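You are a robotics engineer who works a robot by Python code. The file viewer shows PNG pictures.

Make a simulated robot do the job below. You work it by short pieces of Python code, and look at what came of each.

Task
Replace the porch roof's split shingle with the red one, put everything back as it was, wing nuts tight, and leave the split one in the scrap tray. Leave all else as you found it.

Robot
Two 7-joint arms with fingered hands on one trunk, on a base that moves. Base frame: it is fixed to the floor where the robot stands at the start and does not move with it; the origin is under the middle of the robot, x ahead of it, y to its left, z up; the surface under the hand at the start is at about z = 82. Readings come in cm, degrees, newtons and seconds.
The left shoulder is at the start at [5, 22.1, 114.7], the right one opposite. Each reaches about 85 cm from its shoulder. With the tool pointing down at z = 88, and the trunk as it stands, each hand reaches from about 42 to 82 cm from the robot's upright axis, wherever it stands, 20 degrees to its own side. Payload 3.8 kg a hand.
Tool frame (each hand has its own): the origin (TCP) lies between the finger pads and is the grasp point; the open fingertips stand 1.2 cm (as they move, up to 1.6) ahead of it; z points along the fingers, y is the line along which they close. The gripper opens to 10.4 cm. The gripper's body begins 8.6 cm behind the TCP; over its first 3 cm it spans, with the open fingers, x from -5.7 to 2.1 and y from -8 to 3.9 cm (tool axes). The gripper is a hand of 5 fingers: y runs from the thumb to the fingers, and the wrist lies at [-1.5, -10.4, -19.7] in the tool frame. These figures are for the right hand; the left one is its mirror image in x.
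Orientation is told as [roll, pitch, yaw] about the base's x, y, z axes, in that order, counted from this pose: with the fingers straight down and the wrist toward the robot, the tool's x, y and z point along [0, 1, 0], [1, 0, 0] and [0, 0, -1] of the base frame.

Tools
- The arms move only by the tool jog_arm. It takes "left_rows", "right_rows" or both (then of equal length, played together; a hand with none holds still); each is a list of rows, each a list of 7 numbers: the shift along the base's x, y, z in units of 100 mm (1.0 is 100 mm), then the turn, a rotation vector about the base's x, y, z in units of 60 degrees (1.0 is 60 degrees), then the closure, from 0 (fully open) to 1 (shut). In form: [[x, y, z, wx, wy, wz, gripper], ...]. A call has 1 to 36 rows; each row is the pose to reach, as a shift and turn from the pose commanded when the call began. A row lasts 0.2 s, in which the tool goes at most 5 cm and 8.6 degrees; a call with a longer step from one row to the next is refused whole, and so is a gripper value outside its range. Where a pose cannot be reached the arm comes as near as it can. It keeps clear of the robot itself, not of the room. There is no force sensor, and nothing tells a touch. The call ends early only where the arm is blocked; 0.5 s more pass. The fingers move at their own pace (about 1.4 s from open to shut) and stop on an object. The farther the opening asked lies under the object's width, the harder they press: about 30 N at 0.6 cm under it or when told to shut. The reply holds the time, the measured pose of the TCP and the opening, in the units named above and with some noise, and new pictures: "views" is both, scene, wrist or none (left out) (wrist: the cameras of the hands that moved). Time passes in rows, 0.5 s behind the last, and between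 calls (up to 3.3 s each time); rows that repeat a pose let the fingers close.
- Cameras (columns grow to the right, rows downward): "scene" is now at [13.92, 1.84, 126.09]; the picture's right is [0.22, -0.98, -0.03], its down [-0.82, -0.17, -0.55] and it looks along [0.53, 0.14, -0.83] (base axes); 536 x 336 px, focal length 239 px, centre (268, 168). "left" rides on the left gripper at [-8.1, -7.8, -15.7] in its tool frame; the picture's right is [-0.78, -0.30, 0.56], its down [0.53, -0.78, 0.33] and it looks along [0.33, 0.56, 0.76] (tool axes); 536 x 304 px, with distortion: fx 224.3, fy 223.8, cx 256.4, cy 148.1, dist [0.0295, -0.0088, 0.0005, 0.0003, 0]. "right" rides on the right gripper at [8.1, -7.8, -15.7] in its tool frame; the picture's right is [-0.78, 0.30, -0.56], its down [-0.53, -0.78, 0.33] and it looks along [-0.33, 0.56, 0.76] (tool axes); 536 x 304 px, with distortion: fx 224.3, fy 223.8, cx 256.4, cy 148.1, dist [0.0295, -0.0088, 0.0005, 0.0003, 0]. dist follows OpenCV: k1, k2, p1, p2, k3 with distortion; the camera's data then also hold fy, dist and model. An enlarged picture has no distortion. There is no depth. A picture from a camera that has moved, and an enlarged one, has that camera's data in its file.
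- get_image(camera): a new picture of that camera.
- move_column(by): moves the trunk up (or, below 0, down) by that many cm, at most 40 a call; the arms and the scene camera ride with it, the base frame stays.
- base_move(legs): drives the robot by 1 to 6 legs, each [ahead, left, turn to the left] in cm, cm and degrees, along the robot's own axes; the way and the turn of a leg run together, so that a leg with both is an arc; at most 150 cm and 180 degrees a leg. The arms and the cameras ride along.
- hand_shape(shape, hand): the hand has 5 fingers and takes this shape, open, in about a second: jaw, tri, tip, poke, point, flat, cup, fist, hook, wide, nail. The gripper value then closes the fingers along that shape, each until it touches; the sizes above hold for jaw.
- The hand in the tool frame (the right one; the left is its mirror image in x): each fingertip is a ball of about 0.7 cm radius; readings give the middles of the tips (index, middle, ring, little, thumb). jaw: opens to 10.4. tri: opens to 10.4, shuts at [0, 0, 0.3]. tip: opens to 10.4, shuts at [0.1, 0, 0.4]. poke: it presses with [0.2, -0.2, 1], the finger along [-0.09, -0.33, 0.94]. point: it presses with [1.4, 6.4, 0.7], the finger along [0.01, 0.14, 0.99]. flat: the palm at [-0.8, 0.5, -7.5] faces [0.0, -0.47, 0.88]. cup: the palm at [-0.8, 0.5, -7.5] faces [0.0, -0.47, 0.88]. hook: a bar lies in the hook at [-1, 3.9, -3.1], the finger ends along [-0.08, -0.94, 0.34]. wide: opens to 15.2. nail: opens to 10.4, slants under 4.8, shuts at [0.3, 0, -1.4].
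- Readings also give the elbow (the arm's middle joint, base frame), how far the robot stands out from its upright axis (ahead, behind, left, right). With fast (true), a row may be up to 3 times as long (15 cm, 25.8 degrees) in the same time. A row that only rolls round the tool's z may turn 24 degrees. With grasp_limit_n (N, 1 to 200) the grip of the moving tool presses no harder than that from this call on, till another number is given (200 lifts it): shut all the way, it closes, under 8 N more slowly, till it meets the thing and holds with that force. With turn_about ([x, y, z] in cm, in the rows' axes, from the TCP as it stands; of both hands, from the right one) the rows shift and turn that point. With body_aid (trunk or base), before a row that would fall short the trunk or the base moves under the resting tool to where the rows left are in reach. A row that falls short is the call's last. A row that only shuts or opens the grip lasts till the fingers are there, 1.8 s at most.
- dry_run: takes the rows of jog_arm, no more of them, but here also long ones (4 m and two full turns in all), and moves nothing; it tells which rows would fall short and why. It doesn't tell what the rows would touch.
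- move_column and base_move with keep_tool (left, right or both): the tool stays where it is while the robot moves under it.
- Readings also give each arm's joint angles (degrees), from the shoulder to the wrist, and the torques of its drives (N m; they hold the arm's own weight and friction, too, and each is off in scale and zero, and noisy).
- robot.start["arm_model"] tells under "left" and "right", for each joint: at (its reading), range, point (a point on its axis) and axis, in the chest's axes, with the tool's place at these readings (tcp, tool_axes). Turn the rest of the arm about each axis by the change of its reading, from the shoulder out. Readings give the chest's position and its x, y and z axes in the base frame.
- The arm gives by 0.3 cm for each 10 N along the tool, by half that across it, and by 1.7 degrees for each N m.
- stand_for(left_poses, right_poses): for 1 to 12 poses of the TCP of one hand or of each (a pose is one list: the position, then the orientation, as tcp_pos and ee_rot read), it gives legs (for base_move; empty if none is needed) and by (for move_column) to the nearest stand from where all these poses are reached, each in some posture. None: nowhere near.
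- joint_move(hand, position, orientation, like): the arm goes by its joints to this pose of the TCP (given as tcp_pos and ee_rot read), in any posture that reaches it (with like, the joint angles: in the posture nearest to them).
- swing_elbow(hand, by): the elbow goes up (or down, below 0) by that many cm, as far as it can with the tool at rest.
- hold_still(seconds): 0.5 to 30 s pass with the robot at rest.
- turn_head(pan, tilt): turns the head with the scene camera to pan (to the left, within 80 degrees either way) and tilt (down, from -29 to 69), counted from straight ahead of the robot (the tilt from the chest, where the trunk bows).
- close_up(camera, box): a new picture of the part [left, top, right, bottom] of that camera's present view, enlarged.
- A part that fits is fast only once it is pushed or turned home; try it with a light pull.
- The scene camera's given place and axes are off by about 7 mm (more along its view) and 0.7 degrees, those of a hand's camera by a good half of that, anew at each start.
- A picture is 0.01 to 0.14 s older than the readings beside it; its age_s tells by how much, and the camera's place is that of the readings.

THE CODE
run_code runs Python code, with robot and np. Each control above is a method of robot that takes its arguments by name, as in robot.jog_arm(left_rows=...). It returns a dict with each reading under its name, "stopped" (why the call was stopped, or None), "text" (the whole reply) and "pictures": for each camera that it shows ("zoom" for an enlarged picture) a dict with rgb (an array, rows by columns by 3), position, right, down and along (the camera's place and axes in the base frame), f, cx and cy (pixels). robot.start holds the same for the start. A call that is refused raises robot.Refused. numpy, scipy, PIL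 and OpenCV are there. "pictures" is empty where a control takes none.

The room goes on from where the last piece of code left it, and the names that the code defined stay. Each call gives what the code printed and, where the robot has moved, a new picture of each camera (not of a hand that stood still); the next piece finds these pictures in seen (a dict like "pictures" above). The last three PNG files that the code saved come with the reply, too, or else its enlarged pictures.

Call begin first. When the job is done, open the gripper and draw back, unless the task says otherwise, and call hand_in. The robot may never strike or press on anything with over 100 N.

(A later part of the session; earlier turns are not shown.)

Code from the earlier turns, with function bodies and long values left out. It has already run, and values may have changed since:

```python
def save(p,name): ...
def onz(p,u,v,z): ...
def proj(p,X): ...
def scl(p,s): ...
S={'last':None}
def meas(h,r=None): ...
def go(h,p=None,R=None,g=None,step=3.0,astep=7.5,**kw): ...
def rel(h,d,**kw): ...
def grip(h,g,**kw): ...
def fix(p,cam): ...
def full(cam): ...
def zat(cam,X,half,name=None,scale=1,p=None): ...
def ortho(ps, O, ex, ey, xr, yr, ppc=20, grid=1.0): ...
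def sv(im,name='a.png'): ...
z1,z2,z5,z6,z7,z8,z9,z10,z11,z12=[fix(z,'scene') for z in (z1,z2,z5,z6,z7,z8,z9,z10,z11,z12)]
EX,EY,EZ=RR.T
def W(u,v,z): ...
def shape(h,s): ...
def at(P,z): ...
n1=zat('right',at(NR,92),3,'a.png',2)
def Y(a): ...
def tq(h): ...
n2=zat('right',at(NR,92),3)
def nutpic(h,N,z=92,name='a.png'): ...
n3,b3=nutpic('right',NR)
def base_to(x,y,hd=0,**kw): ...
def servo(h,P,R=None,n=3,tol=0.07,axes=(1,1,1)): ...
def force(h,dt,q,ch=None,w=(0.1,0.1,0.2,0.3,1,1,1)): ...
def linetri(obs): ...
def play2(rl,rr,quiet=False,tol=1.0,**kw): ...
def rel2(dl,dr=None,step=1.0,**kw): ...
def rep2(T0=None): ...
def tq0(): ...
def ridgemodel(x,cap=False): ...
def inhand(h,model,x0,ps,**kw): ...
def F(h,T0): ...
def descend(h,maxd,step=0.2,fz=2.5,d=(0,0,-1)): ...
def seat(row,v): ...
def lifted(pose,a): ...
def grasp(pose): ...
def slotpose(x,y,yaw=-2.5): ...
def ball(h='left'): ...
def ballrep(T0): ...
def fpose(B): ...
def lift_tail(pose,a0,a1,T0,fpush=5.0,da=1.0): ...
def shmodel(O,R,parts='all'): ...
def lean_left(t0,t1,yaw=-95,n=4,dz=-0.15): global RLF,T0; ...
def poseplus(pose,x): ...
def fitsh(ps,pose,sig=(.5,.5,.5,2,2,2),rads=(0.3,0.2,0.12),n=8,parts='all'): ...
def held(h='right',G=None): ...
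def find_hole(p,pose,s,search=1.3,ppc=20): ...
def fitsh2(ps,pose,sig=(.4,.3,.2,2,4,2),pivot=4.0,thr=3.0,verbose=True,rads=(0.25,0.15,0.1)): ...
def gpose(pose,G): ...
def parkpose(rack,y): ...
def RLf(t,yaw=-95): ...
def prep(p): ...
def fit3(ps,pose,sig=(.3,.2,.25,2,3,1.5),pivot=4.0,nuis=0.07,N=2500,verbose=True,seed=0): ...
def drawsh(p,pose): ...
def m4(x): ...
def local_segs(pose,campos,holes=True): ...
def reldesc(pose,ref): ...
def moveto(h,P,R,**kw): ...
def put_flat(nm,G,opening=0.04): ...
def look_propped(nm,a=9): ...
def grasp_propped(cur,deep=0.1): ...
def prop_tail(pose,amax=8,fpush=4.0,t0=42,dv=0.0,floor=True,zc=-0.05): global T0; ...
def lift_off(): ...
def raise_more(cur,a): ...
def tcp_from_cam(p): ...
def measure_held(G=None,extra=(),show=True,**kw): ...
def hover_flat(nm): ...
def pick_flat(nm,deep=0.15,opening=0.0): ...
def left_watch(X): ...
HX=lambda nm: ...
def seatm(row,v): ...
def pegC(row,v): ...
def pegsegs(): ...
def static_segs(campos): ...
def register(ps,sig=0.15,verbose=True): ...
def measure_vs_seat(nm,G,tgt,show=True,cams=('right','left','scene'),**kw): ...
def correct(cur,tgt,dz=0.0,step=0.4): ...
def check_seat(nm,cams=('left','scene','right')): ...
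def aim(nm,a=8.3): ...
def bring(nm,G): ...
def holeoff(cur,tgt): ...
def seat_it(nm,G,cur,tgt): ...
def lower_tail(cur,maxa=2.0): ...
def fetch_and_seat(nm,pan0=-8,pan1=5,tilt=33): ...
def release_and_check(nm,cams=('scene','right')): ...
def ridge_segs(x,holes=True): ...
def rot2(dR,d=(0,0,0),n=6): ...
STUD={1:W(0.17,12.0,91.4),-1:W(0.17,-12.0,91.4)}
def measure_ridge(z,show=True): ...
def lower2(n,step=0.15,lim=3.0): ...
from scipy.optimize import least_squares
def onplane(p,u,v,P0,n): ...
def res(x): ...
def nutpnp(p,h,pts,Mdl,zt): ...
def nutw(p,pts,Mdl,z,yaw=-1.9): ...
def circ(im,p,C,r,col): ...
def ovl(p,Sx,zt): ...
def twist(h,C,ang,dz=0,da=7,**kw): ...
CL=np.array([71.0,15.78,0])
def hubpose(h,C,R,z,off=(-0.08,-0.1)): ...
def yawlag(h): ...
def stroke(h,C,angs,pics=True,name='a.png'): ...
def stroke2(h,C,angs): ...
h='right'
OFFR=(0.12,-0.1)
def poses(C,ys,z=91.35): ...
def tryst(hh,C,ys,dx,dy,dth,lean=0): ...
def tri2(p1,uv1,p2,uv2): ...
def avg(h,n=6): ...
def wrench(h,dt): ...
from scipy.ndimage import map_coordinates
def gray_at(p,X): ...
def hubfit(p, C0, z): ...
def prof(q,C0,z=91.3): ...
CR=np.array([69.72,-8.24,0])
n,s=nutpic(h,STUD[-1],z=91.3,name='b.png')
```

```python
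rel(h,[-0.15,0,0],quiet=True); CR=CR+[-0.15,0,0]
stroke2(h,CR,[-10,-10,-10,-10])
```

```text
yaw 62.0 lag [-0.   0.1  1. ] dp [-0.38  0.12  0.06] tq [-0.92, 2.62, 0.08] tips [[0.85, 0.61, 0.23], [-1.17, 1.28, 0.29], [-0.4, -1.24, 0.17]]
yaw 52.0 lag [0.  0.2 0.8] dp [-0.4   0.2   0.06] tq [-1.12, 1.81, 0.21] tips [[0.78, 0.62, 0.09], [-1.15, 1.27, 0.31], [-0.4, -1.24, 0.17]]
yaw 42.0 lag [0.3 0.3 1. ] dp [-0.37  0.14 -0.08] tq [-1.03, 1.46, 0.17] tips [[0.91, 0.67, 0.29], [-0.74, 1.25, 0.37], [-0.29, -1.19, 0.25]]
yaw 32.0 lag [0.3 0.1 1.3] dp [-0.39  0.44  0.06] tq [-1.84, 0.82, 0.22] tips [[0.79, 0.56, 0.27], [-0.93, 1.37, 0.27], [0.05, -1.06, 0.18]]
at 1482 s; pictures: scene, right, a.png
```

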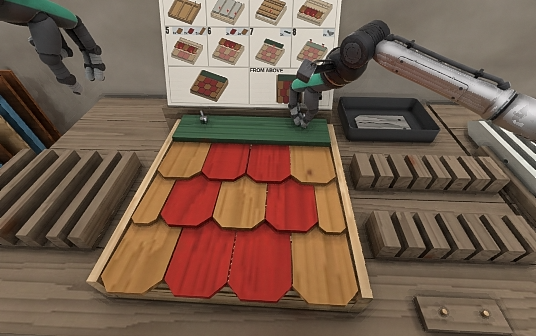

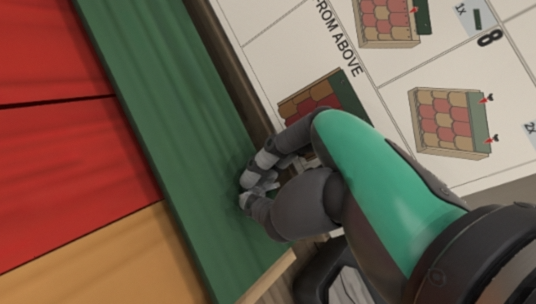

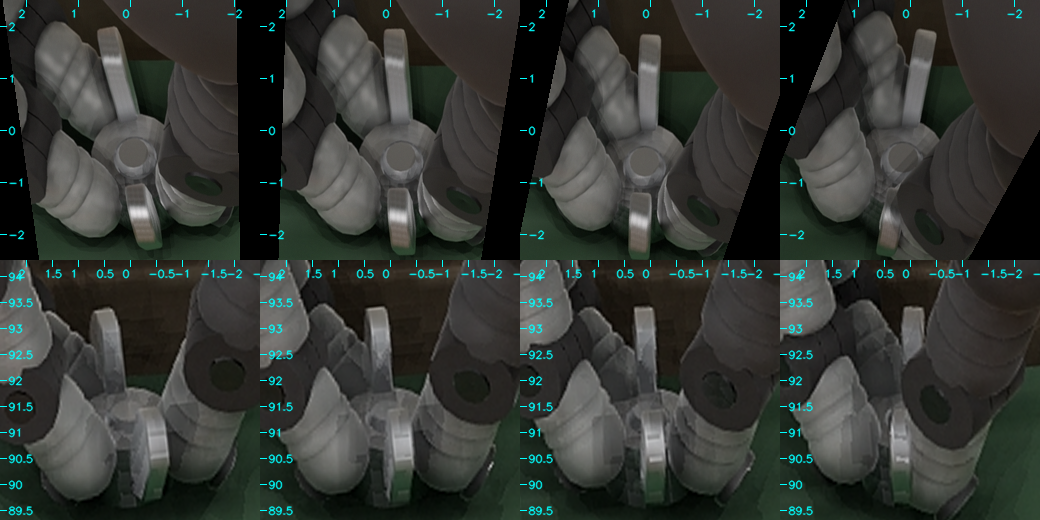

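```python
A=avg(h,3); grip(h,0.66,quiet=True); B=avg(h,3)
print('lag',A[0]-B[0],'Nm',(A[0]-B[0])/1.7,'wrench',wrench(h,A[1]-B[1]), S['last']['right_fingertips'])
n,s=nutpic(h,STUD[-1],z=91.3,name='a.png')
```

```text
lag [-0.01 -0.04  1.17] Nm [-0.01 -0.03  0.69] wrench [-5.76  4.83 -1.9  -0.1  -0.13  0.36] [[0.86, 2.5, 0.37], [-0.92, 2.52, 0.41], [-2.59, -0.74, -5.59], [-3.59, -0.82, -6.15], [0.05, -2.65, 0.25]]
at 1486 s; pictures: scene, right, a.png
```

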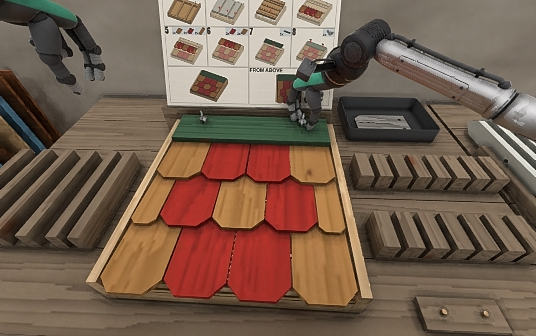

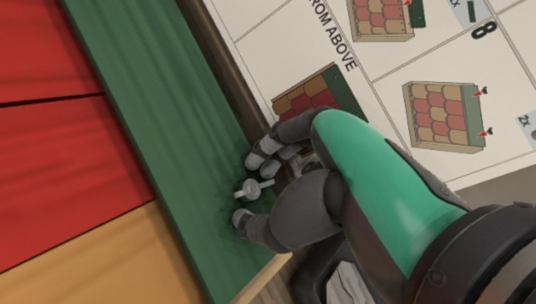

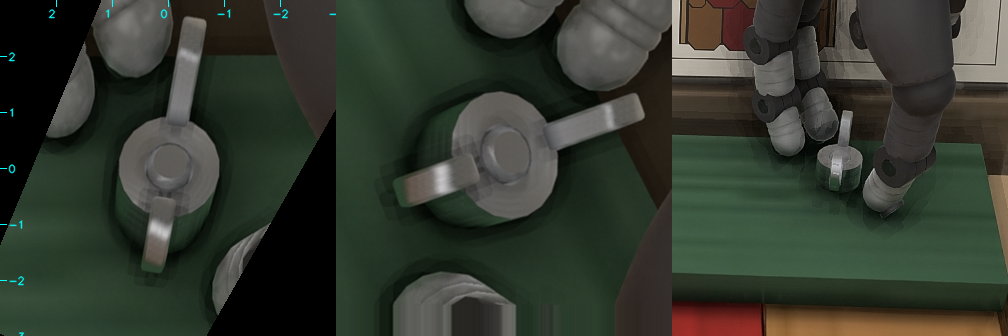

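```python
rel(h,[0,0,5],step=1,quiet=True)
go(h,np.array([58,-14,105.]),Y(20))
for stn in [(0,15,0),(0,20,0),(1,18,0),(1,15,5),(0,15,10)]:
    tryst('right',CL,(96,80,60,45),*stn)
r=robot.turn_head(pan=40,tilt=45); S['last']=r; p=full('scene'); save(scl(p,2),'a.png')
```

```text
right t 1489.7 pos [57.99, -13.95, 105.06] rot [0.0, -0.1, 19.7] w 3.51 q [98.8, 52.9, -64.8, 111.7, 75.1, -83.2, 37.1] stopped None
right [71. 16.] (0, 15, 0, 0) right hand would fall short: row 2, 3 (row 2: the arm is stretched; short by 0.3 cm and 7.0 degrees; another posture of the arm reaches the last pose;
right [71. 16.] (0, 20, 0, 0) right hand would fall short: row 3 (row 3: the arm is stretched; short by 2.2 cm and 1.0 degrees; another posture of the arm reaches the last pose; wi
right [71. 16.] (1, 18, 0, 0) every row is in reach
right [71. 16.] (1, 15, 5, 0) every row is in reach
right [71. 16.] (0, 15, 10, 0) every row is in reach
at 1491 s; pictures: scene, right, a.png
```

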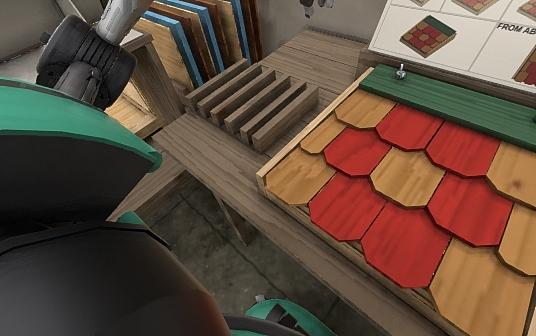

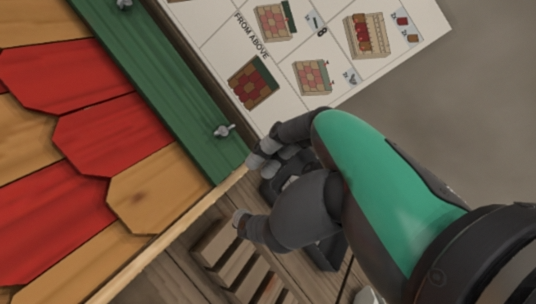

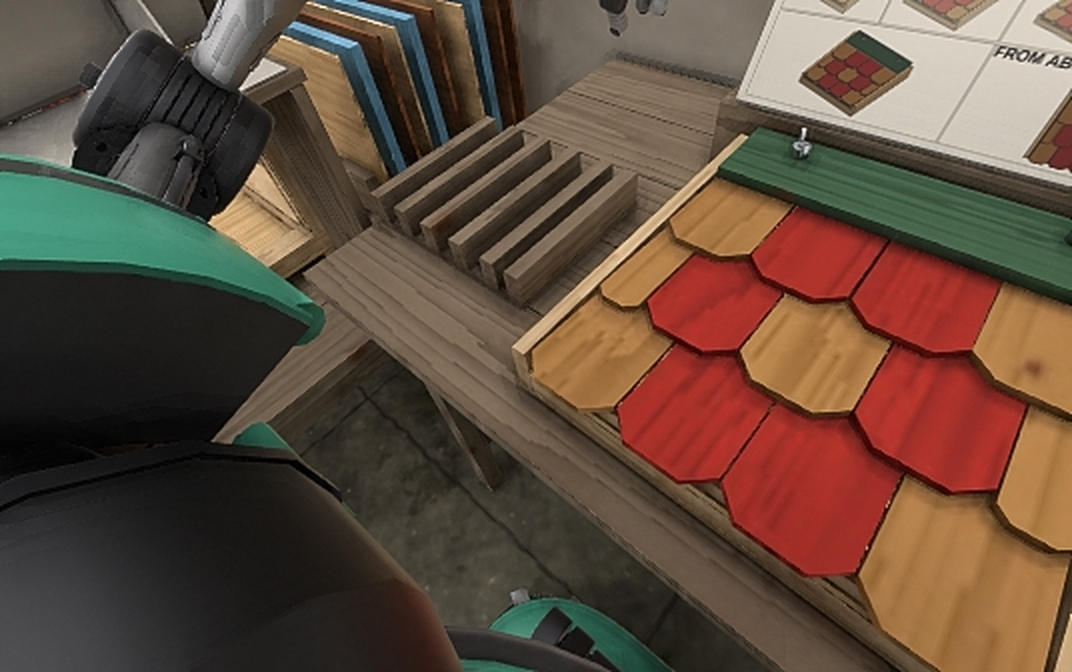

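```python
for z in (15,30): print(onz(p,520/2,598/2,z),onz(p,660/2,655/2,z))
print(onz(p,495/2,490/2,0), onz(p,372/2,345/2,20))
for stn in [(0.5,13,8),(1,12,8),(1,10,10)]:
    tryst('right',CL,(96,80,60,45),*stn)
```

```text
[20.95 27.77 15.  ] [29.99  1.14 15.  ]
[20.6  24.67 30.  ] [28.39  1.73 30.  ]
[36.45 52.49  0.  ] [ 43.04 100.92  20.  ]
right [71. 16.] (0.5, 13, 8, 0) every row is in reach
right [71. 16.] (1, 12, 8, 0) every row is in reach
right [71. 16.] (1, 10, 10, 0) every row is in reach
at 1491 s; pictures: scene
```

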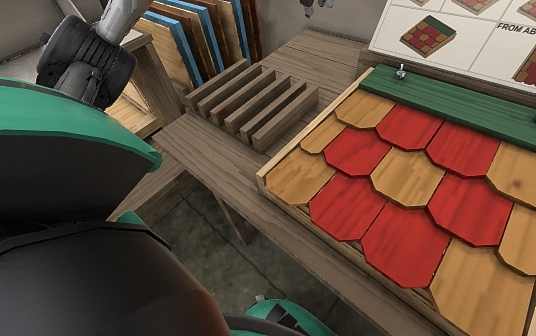

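```python
r=robot.turn_head(pan=-5,tilt=35); S['last']=r
go('left',np.array([54,32,106.]),Y(0))
r=base_to(5.8,13.5,8)
go(h,at(CL,103)+[-3,-3,0],Y(50))
go(h,hubpose(h,CL,Y(95),97,OFFR),Y(95),0.7)
n,s=nutpic(h,STUD[1],z=91.3,name='b.png')
```

```text
left t 1493.6 pos [53.89, 31.92, 106.25] rot [0.2, 0.0, 0.0] w 3.15 q [72.7, 75.0, -32.8, 118.2, 74.7, -90.6, 35.4] stopped None
base [5.13, 12.79, 7.7] None 
right t 1500.7 pos [68.03, 12.76, 103.17] rot [0.1, 0.0, 49.7] w 3.51 q [97.0, 33.7, -64.9, 80.1, 81.4, -75.3, 2.1] stopped None
right t 1502.5 pos [71.18, 15.89, 97.29] rot [0.1, 0.0, 95.0] w 3.04 q [97.9, 9.2, -60.9, 30.6, 98.1, -87.6, -66.3] stopped None
at 1502 s; pictures: scene, right, left, b.png
```

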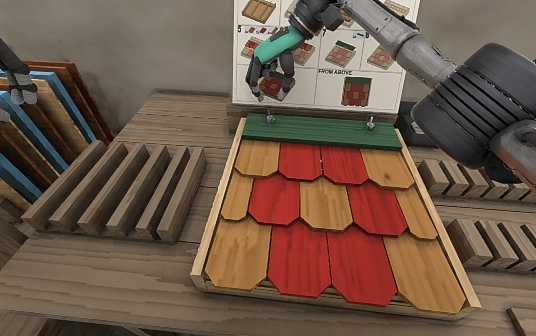

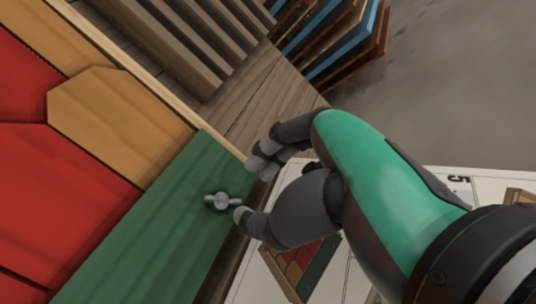

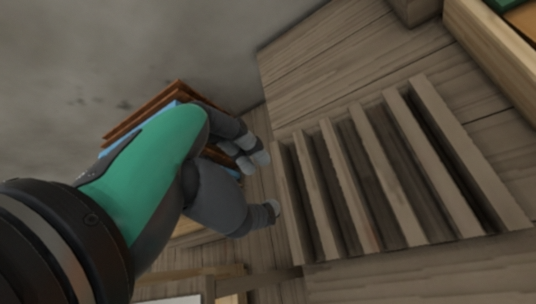

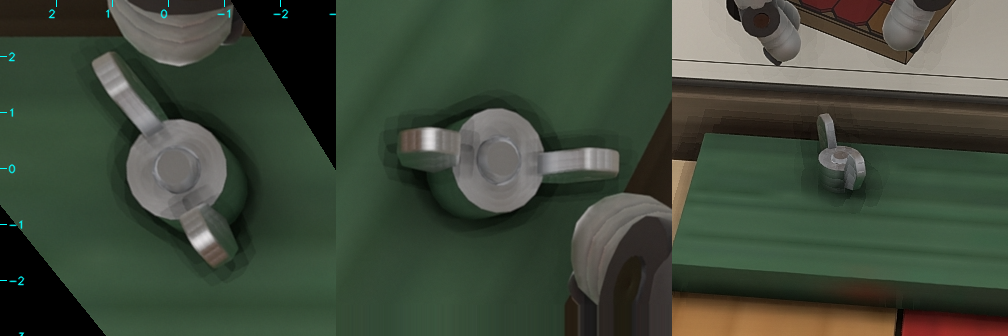

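```python
CL2=np.array([70.98,15.66,0])
go(h,hubpose(h,CL2,Y(94),92.8,OFFR),Y(94),step=0.8)
n,s=nutpic(h,STUD[1],z=91.3,name='b.png'); print((onz(n,*proj(n,at(STUD[1],91.3))[0],91.3)-meas(h)[0])@meas(h)[1])
```

```text
right t 1504.1 pos [71.19, 15.76, 93.01] rot [0.1, 0.0, 93.9] w 3.04 q [93.1, 10.7, -60.7, 33.9, 96.5, -84.0, -66.1] stopped None
[0.13 0.02 1.71]
at 1504 s; pictures: scene, right, b.png
```

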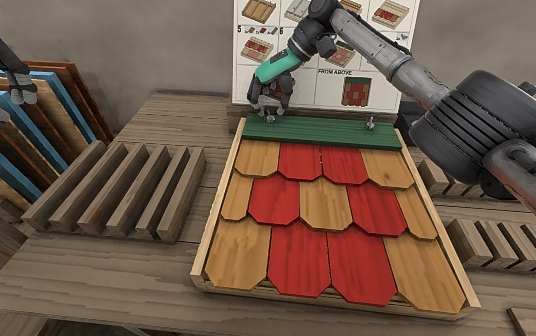

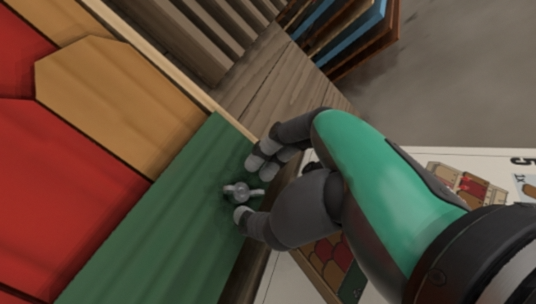

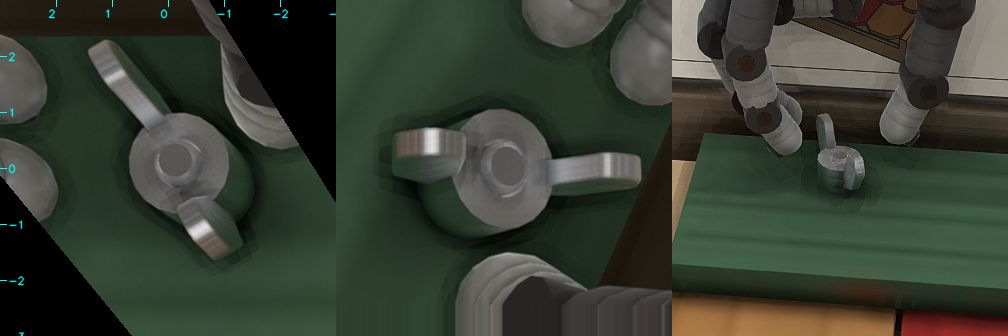

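```python
go(h,hubpose(h,CL2,Y(94),91.25,OFFR),step=0.5)
print(yawlag(h))
grip(h,1.0,grasp_limit_n=35)
stroke2(h,CL2,[0,-8,-8,-8])
```

```text
right t 1505.2 pos [71.12, 15.75, 91.4] rot [0.1, 0.0, 93.9] w 3.04 q [91.3, 11.1, -60.6, 34.9, 96.0, -82.9, -66.5] stopped None
[-0.01  0.1  -0.1 ]
right t 1506.6 pos [71.11, 15.65, 91.52] rot [0.1, 0.0, 94.0] w 0.8 q [91.4, 11.2, -60.6, 34.9, 96.1, -82.9, -66.5] stopped None
yaw 94.0 lag [-0.   0.1  0. ] dp [ 0.02 -0.12  0.27] tq [0.48, 0.67, -0.02] tips [[0.81, 1.19, 0.41], [-0.78, 1.16, 0.45], [0.01, -1.18, 0.33]]
yaw 86.0 lag [-0.2 -0.1  0.6] dp [-0.22 -0.07  0.06] tq [-0.14, 2.26, 0.01] tips [[1.08, 0.81, 0.25], [-0.92, 1.18, 0.52], [-0.13, -1.2, 0.34]]
yaw 78.0 lag [-0.3  0.1  0.8] dp [-0.25 -0.05  0.07] tq [-0.44, 1.76, 0.1] tips [[1.04, 0.86, 0.36], [-0.92, 1.18, 0.52], [-0.13, -1.2, 0.34]]
yaw 70.0 lag [0.1 0.2 0.6] dp [-0.26 -0.    0.07] tq [-0.67, 2.01, 0.08] tips [[1.02, 0.79, 0.34], [-0.87, 1.21, 0.36], [-0.13, -1.2, 0.34]]
at 1509 s; pictures: scene, right, a.png
```

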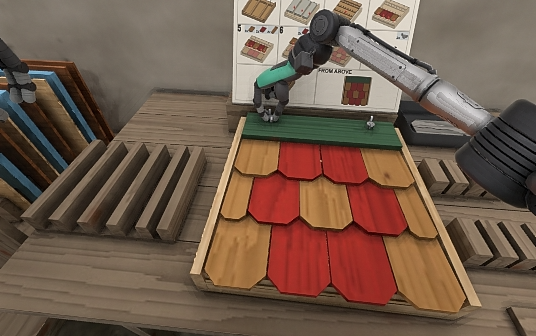

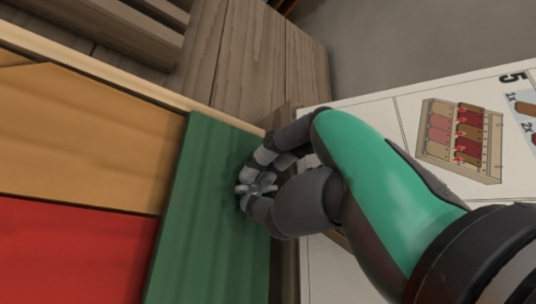

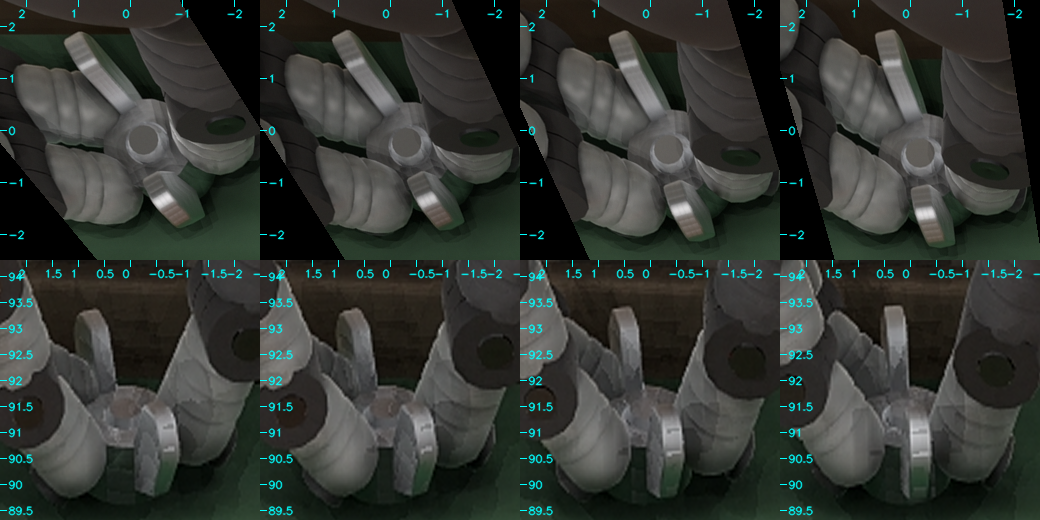

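```python
stroke2(h,CL2,[-9,-9,-9,-9])
```

```text
yaw 61.0 lag [0.  0.2 0.7] dp [-0.19 -0.01  0.08] tq [-0.9, 1.81, 0.11] tips [[1.02, 0.79, 0.34], [-0.87, 1.21, 0.36], [-0.03, -1.13, 0.29]]
yaw 52.0 lag [0.  0.2 0.7] dp [-0.22  0.04  0.09] tq [-1.17, 1.8, 0.21] tips [[0.89, 0.74, 0.26], [-0.87, 1.21, 0.36], [-0.03, -1.13, 0.29]]
yaw 43.0 lag [ 0.1 -0.1  0.9] dp [-0.2   0.08  0.08] tq [-1.42, 1.37, 0.26] tips [[0.89, 0.74, 0.26], [-0.87, 1.21, 0.36], [-0.03, -1.13, 0.29]]
yaw 34.0 lag [0.3 0.1 1. ] dp [-0.18  0.08  0.16] tq [-1.69, 0.67, 0.22] tips [[0.89, 0.74, 0.26], [-0.87, 1.21, 0.36], [-0.03, -1.13, 0.29]]
at 1512 s; pictures: scene, right, a.png
```

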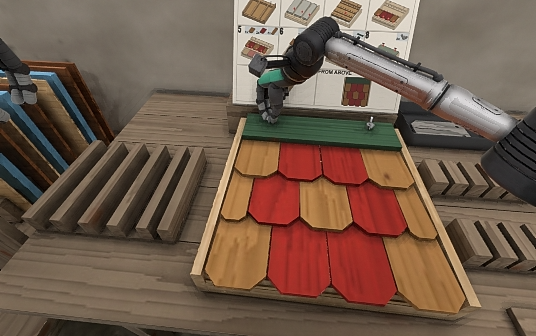

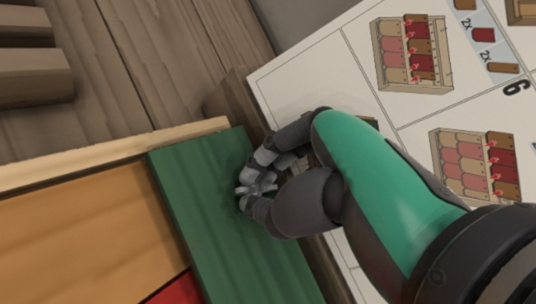

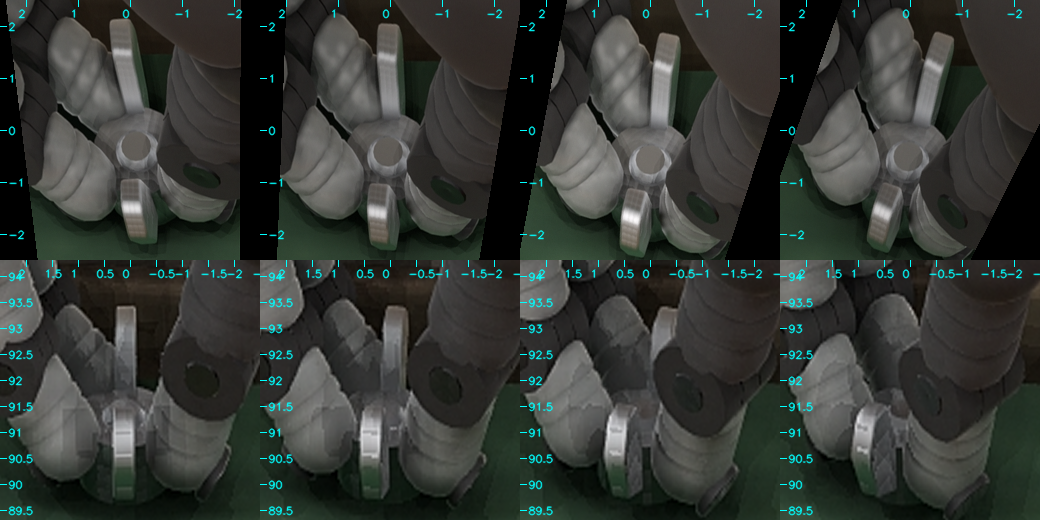

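```python
stroke2(h,CL2,[-8,-8])
A=avg(h,3); grip(h,0.66,quiet=True); B=avg(h,3)
print('lag',A[0]-B[0],'Nm',(A[0]-B[0])/1.7,'wrench',wrench(h,A[1]-B[1]), S['last']['right_fingertips'])
n,s=nutpic(h,STUD[1],z=91.3,name='b.png')
```

```text
yaw 26.0 lag [ 0.2 -0.1  1. ] dp [-0.18  0.15  0.17] tq [-1.88, 0.54, 0.3] tips [[0.81, 0.79, 0.25], [-0.87, 1.21, 0.36], [-0.1, -1.27, 0.3]]
yaw 18.0 lag [0.2 0.1 1.1] dp [-0.11  0.26  0.29] tq [-1.66, -0.13, 0.26] tips [[0.81, 0.79, 0.25], [-0.72, 1.37, 0.34], [-0.22, -1.23, 0.28]]
lag [0.41 0.03 1.3 ] Nm [0.24 0.02 0.76] wrench [-3.14  5.56 -1.87 -0.06 -0.13  0.41] [[0.77, 2.46, 0.46], [-0.89, 2.55, 0.4], [-2.54, -0.75, -5.55], [-3.79, -0.91, -6.19], [0.02, -2.64, 0.28]]
at 1519 s; pictures: scene, right, a.png, b.png
```

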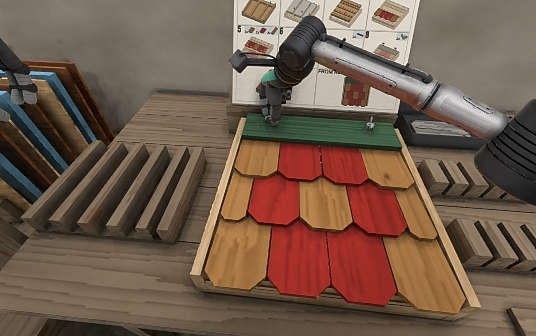

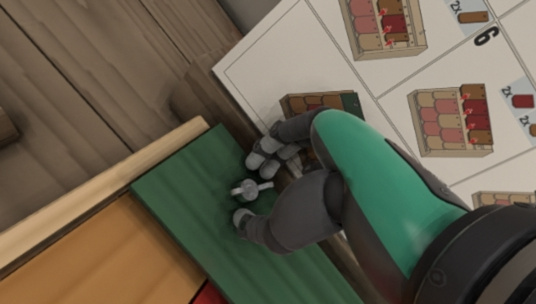

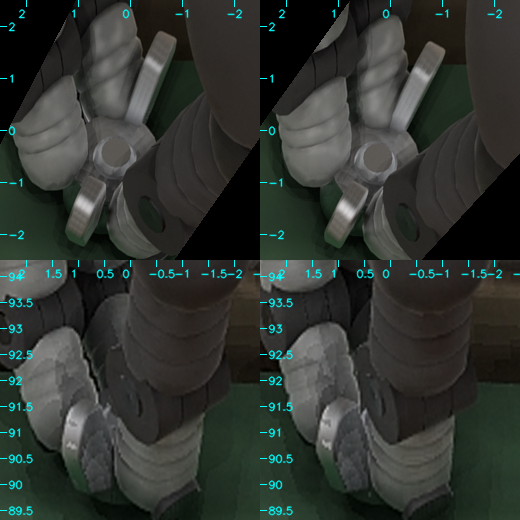

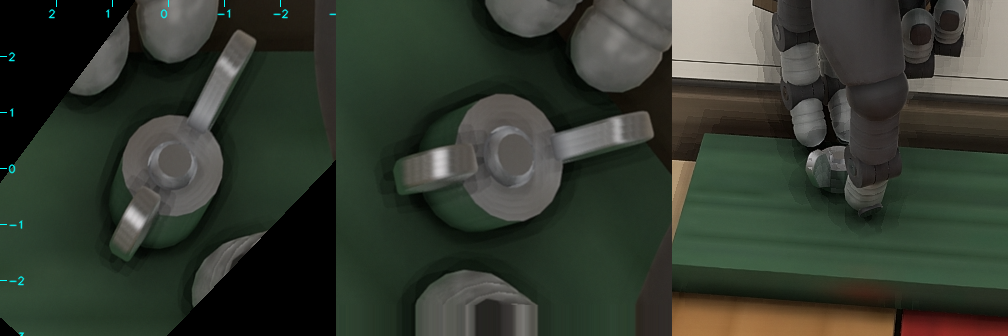

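```python
rel(h,[0,0,5],step=1,quiet=True)
go(h,at(STUD[1],97.1),Y(-3.5),0.55)
nL=zat(h,at(STUD[1],91.3),3)
go(h,at(STUD[1],99),quiet=True); go(h,at(STUD[-1],99),quiet=True); go(h,at(STUD[-1],97.1))
nR=zat(h,at(STUD[-1],91.3),3)
sv(np.hstack([prof(n2,STUD[-1]),prof(n1,STUD[-1]),prof(nR,STUD[-1]),prof(nL,STUD[1])]),'a.png')
sv(np.hstack([q['rgb'][40:280,130:400] for q in (n2,n1,nR,nL)]),'b.png')
```

```text
right t 1521.2 pos [71.32, 15.71, 97.23] rot [0.1, 0.1, -3.7] w 4.7 q [96.8, 21.2, -75.0, 76.7, 50.3, -86.0, 63.1] stopped None
right t 1524.6 pos [69.58, -8.24, 97.22] rot [-0.2, 0.2, -3.7] w 4.7 q [92.3, 59.6, -70.1, 97.2, 60.4, -77.9, 47.4] stopped None
0.548 [94, 94, 94, 94, 94, 94, 94, 94, 94, 94, 94, 94, 95, 95, 95, 95, 94, 91, 86, 79, 73, 70, 70, 74, 83, 93, 100, 104, 104, 103, 102, 101, 101, 100, 99]
0.528 [100, 100, 100, 100, 100, 100, 100, 100, 100, 100, 100, 100, 100, 100, 101, 101, 99, 93, 84, 75, 70, 70, 77, 86, 95, 99, 101, 101, 101, 100, 100, 100, 100, 100, 100]
0.518 [97, 97, 97, 97, 97, 97, 97, 97, 97, 97, 97, 97, 97, 97, 97, 97, 96, 93, 88, 81, 74, 70, 72, 79, 88, 96, 99, 100, 101, 100, 100, 100, 100, 100, 100]
0.517 [98, 98, 98, 98, 98, 98, 98, 98, 98, 98, 98, 98, 98, 99, 100, 103, 106, 108, 107, 103, 99, 95, 93, 95, 99, 101, 103, 104, 103, 102, 102, 101, 100, 100, 100]
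at 1525 s; pictures: scene, right, a.png, b.png
```

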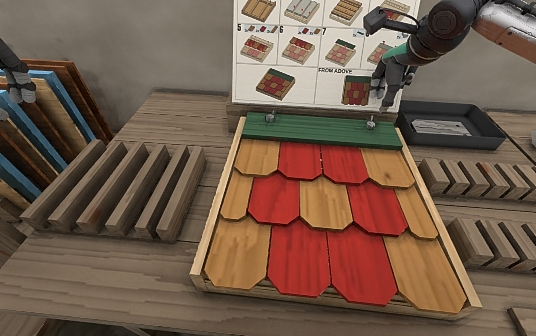

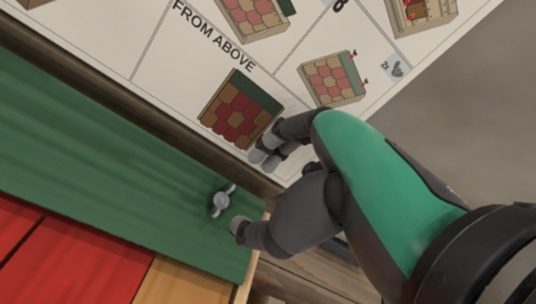

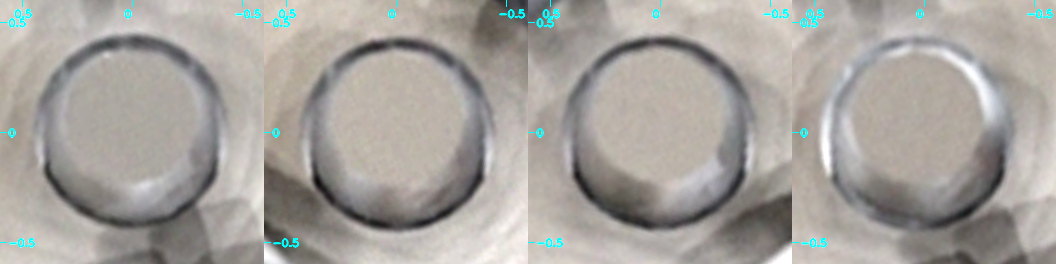

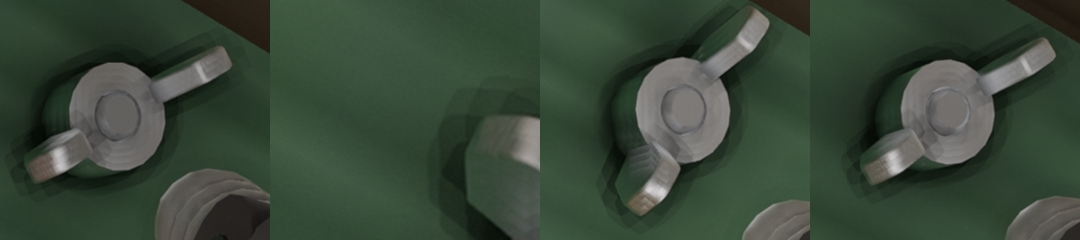

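```python
from scipy.ndimage import gaussian_filter
def rgb_at(p,X,sig=0.7):
    uv=proj(p,X); return np.stack([map_coordinates(gaussian_filter(p['rgb'][...,c].astype(float),sig),[uv[:,1],uv[:,0]],order=1) for c in range(3)],1)
def cfit(P):
    P=np.array(P); f=lambda x: np.hypot(P[:,0]-x[0],P[:,1]-x[1])-x[2]
    r=least_squares(f,[0,0,0.4],loss='soft_l1',f_scale=0.008); return r.x,np.median(np.abs(r.fun))
def protr(q,C0,z=91.3):
    C=hubfit(q,C0,z); d=at(C,0)-at(q['position'],0); tn=np.linalg.norm(d)/(q['position'][2]-z); d/=np.linalg.norm(d); e=np.cross(EZ,d)
    an=np.radians(np.arange(0,360,5)); 
    rs=np.arange(0.15,0.42,0.004); c0=C+0.06*d*np.sign(1)
    X=np.array([c0+r*(np.cos(a_)*d+np.sin(a_)*e) for a_ in an for r in rs]); V=rgb_at(q,X).reshape(len(an),len(rs),3)
    base=np.median(V[:,:10].reshape(-1,3),0); D=np.linalg.norm(V-base,axis=2); P=[]
    for i,a_ in enumerate(an):
        j=np.argmax(D[i]>5)
        if j==0: continue
        pk=D[i,j:j+12].max(); j2=np.argmax(D[i]>0.5*pk) if pk>10 else j
        P.append((0.06+rs[j2]*np.cos(a_),rs[j2]*np.sin(a_)))
    xs,es=cfit(P)
    rs=np.arange(0.8,1.0,0.004); X=np.array([C+r*(np.cos(a_)*d+np.sin(a_)*e) for a_ in an for r in rs]); V=rgb_at(q,X).reshape(len(an),len(rs),3)[...,0]; P2=[]
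    for i,a_ in enumerate(an):
        if V[i,:5].mean()-V[i,-5:].mean()>35:
            j=np.argmax(V[i]<(V[i,:5].mean()+V[i,-5:].mean())/2); P2.append((rs[j]*np.cos(a_),rs[j]*np.sin(a_)))
    xh,eh=cfit(P2)
    print('stud',xs.round(3),round(es,3),'hub',xh.round(3),round(eh,3),'tan',round(tn,3),'protrusion mm',round(10*(xs[0]-xh[0])/tn,2),'side',round(xs[1]-xh[1],3))
for lab,q,C in (('n3',n3,-1),('n2',n2,-1),('n1',n1,-1),('nR',nR,-1),('nL',nL,1)):
    print(lab,end=' '); protr(q,STUD[C])
print(n1['f'],n1['rgb'].shape,n2['f'],nR['f'])
```

```text
n3 stud [0.02 0.02 0.27] 0.026 hub [-0.01 -0.    0.91] 0.004 tan 0.788 protrusion mm 0.34 side 0.024
n2 stud [0.06 0.02 0.33] 0.01 hub [0.01 0.01 0.91] 0.002 tan 0.548 protrusion mm 1.05 side 0.017
n1 stud [ 0.07 -0.    0.32] 0.007 hub [-0.01 -0.01  0.9 ] 0.002 tan 0.528 protrusion mm 1.38 side 0.007
nR stud [0.08 0.01 0.31] 0.006 hub [-0.    0.01  0.9 ] 0.003 tan 0.518 protrusion mm 1.62 side 0.005
nL stud [0.06 0.03 0.3 ] 0.005 hub [-0.01  0.03  0.91] 0.003 tan 0.517 protrusion mm 1.27 side 0.0
2698.6 (612, 1072, 3) 1349.3 1356.5
at 1525 s; pictures: none, as the robot has not moved
```

```python
go(h,at(STUD[-1],101),step=1.5,quiet=True)
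go(h,np.array([56,-14,107.]),Y(8))
r=base_to(0,0,0)
go('right',np.array([46,-32,108.]),Y(0)); go('left',np.array([46,34,108.]),Y(0))
shape('right','jaw'); shape('left','jaw')
r=robot.turn_head(pan=0,tilt=38); S['last']=r
p=full('scene'); save(scl(p,2),'a.png')
p0=fix(robot.start['pictures']['scene'],'scene'); save(scl(p0,2),'b.png'); print(r['text'])
```

```text
right t 1527.5 pos [56.08, -14.06, 107.25] rot [-0.3, -0.1, 7.9] w 4.7 q [96.1, 84.5, -57.7, 119.1, 82.5, -84.1, 33.4] stopped None
base [-0.69, 0.95, -0.1] None 
right t 1530.4 pos [46.09, -31.99, 107.96] rot [0.3, -0.1, 0.1] w 4.7 q [96.7, 82.4, -57.1, 118.9, 82.4, -85.7, 35.1] stopped None
left t 1531.2 pos [45.89, 34.0, 108.08] rot [0.2, 0.1, -0.1] w 3.15 q [72.6, 79.6, -30.2, 118.8, 79.5, -90.8, 33.6] stopped None
time: 1534.1
left_tcp_pos: [45.89, 33.95, 108.11]
left_ee_rot: [0.2, 0.1, -0.1]
left_grip_width: 9.7
left_shape: jaw
left_fingertips: [[-0.75, 5.74, 0.23], [1.17, 5.87, 0.36], [2.79, 5.88, -0.02], [4.27, 5.49, -1.79], [-0.01, -6.05, 0.16]]
left_joint angles: [72.6, 79.5, -30.1, 118.8, 79.5, -90.9, 33.5]
left_joint torques: [9.22, 5.31, 6.53, -0.81, -0.43, 0.66, 0.06]
left_elbow: [12.32, 51.36, 110.52]
right_tcp_pos: [46.09, -32.0, 107.95]
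right_ee_rot: [0.3, -0.1, 0.0]
right_grip_width: 10.13
right_shape: jaw
right_fingertips: [[0.7, 5.86, 0.25], [-1.08, 5.8, 0.43], [-2.81, 5.98, 0.03], [-4.24, 5.61, -1.84], [0.07, -6.01, 0.12]]
right_joint angles: [96.7, 82.5, -57.1, 118.9, 82.4, -85.7, 35.1]
right_joint torques: [10.42, 0.6, 4.83, -1.95, -0.47, 0.63, 0.04]
right_elbow: [10.81, -49.96, 112.84]
trunk travel left (down, up): [-19.5, 26.1]
robot x, y, heading: [-0.68, 0.96, -0.1]
stands out: [54.8, 34.3, 57.7, 57.6]
chest position: [1.09, 0.69, 112.18]
chest axes: [[0.984, -0.0027, -0.178], [0.0028, 1.0, 0.0], [0.178, -0.0005, 0.984]]
head pan, tilt: [0.0, 37.9]
at 1534 s; pictures: scene, right, left, a.png, b.png
```

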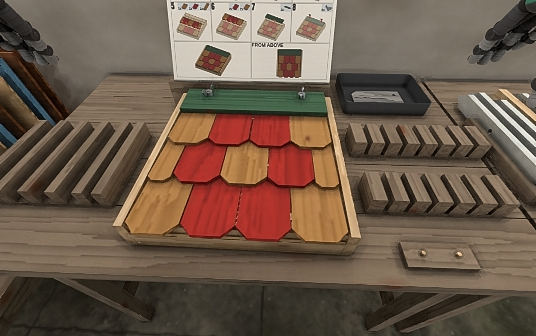

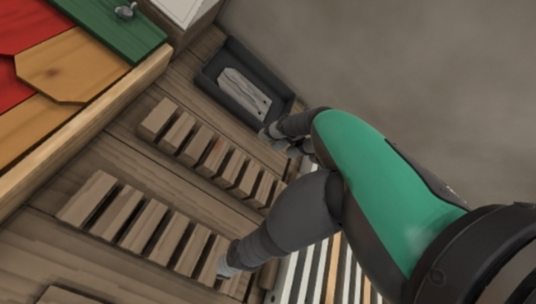

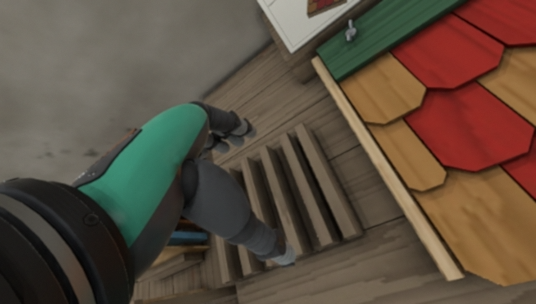

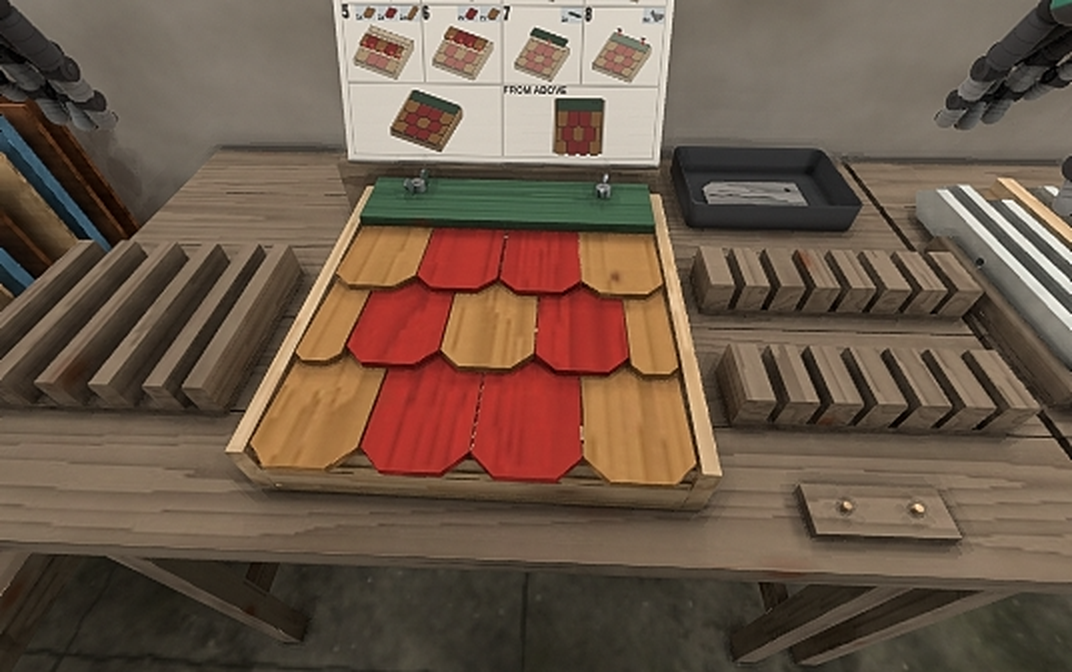

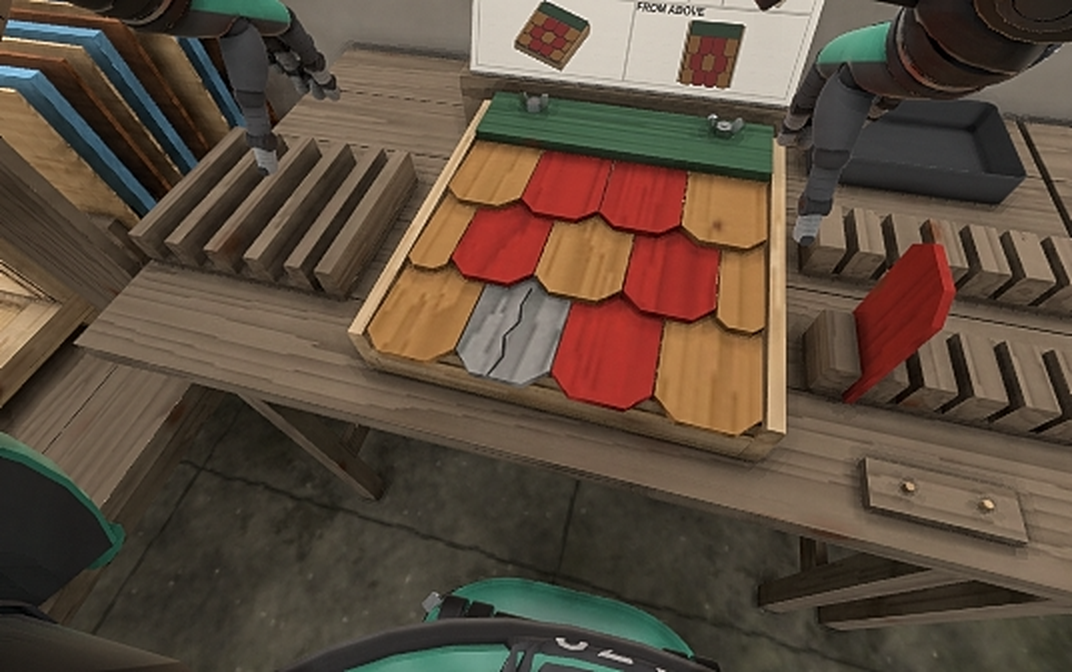

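```python
zr=zat('scene',W(-17,0,88),27,scale=2)
o1=ortho(z2,W(0,0,88.5),EX,EY,(-40,4),(-22,22),ppc=12,grid=10); o2=ortho(zr,W(0,0,88.5),EX,EY,(-40,4),(-22,22),ppc=12,grid=10)
sv(np.hstack([o1,o2]),'a.png')
o1=ortho(p0,np.array([0,0,83.]),np.array([1,0,0.]),np.array([0,1,0.]),(22,90),(-55,62),ppc=6,grid=10); o2=ortho(p,np.array([0,0,83.]),np.array([1,0,0.]),np.array([0,1,0.]),(22,90),(-55,62),ppc=6,grid=10)
sv(np.vstack([o1,o2]),'b.png')
c=zat('scene',W(-1,0,90),21,scale=2); d=zat('scene',[70,-30,84],18,scale=2)
sv(np.vstack([c['rgb'][150:480],d['rgb'][130:540]]),'c.png')
```

```text
at 1538 s; pictures: a.png, b.png, c.png
```

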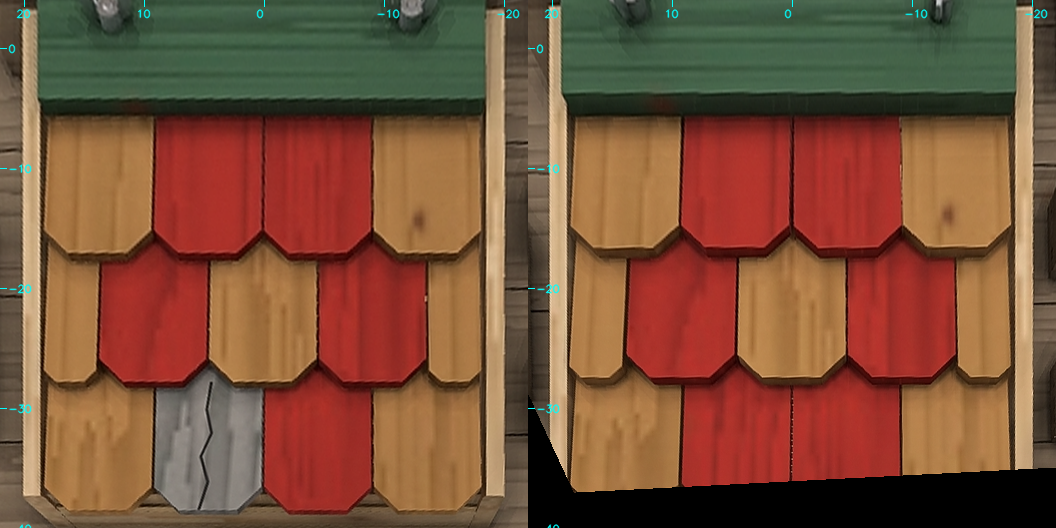

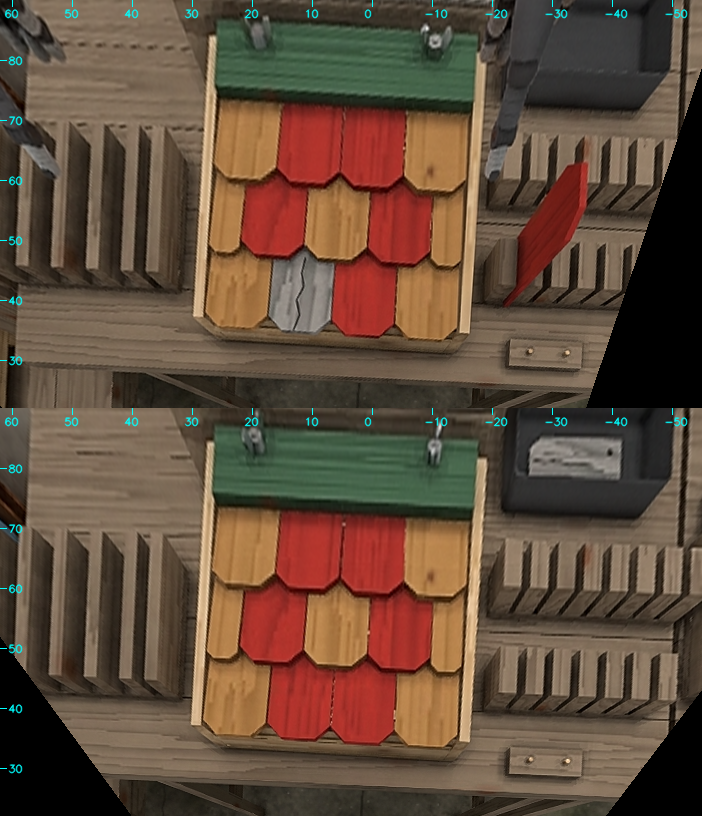

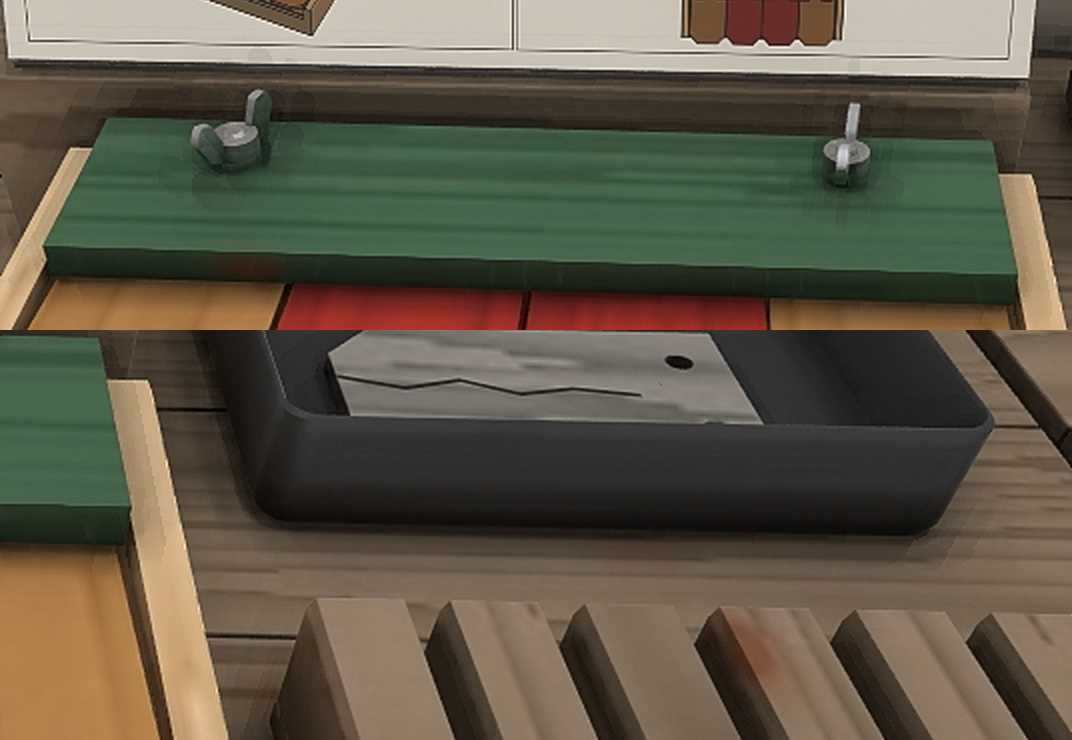

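Request:
hand_in()

```text
Handed in.
```

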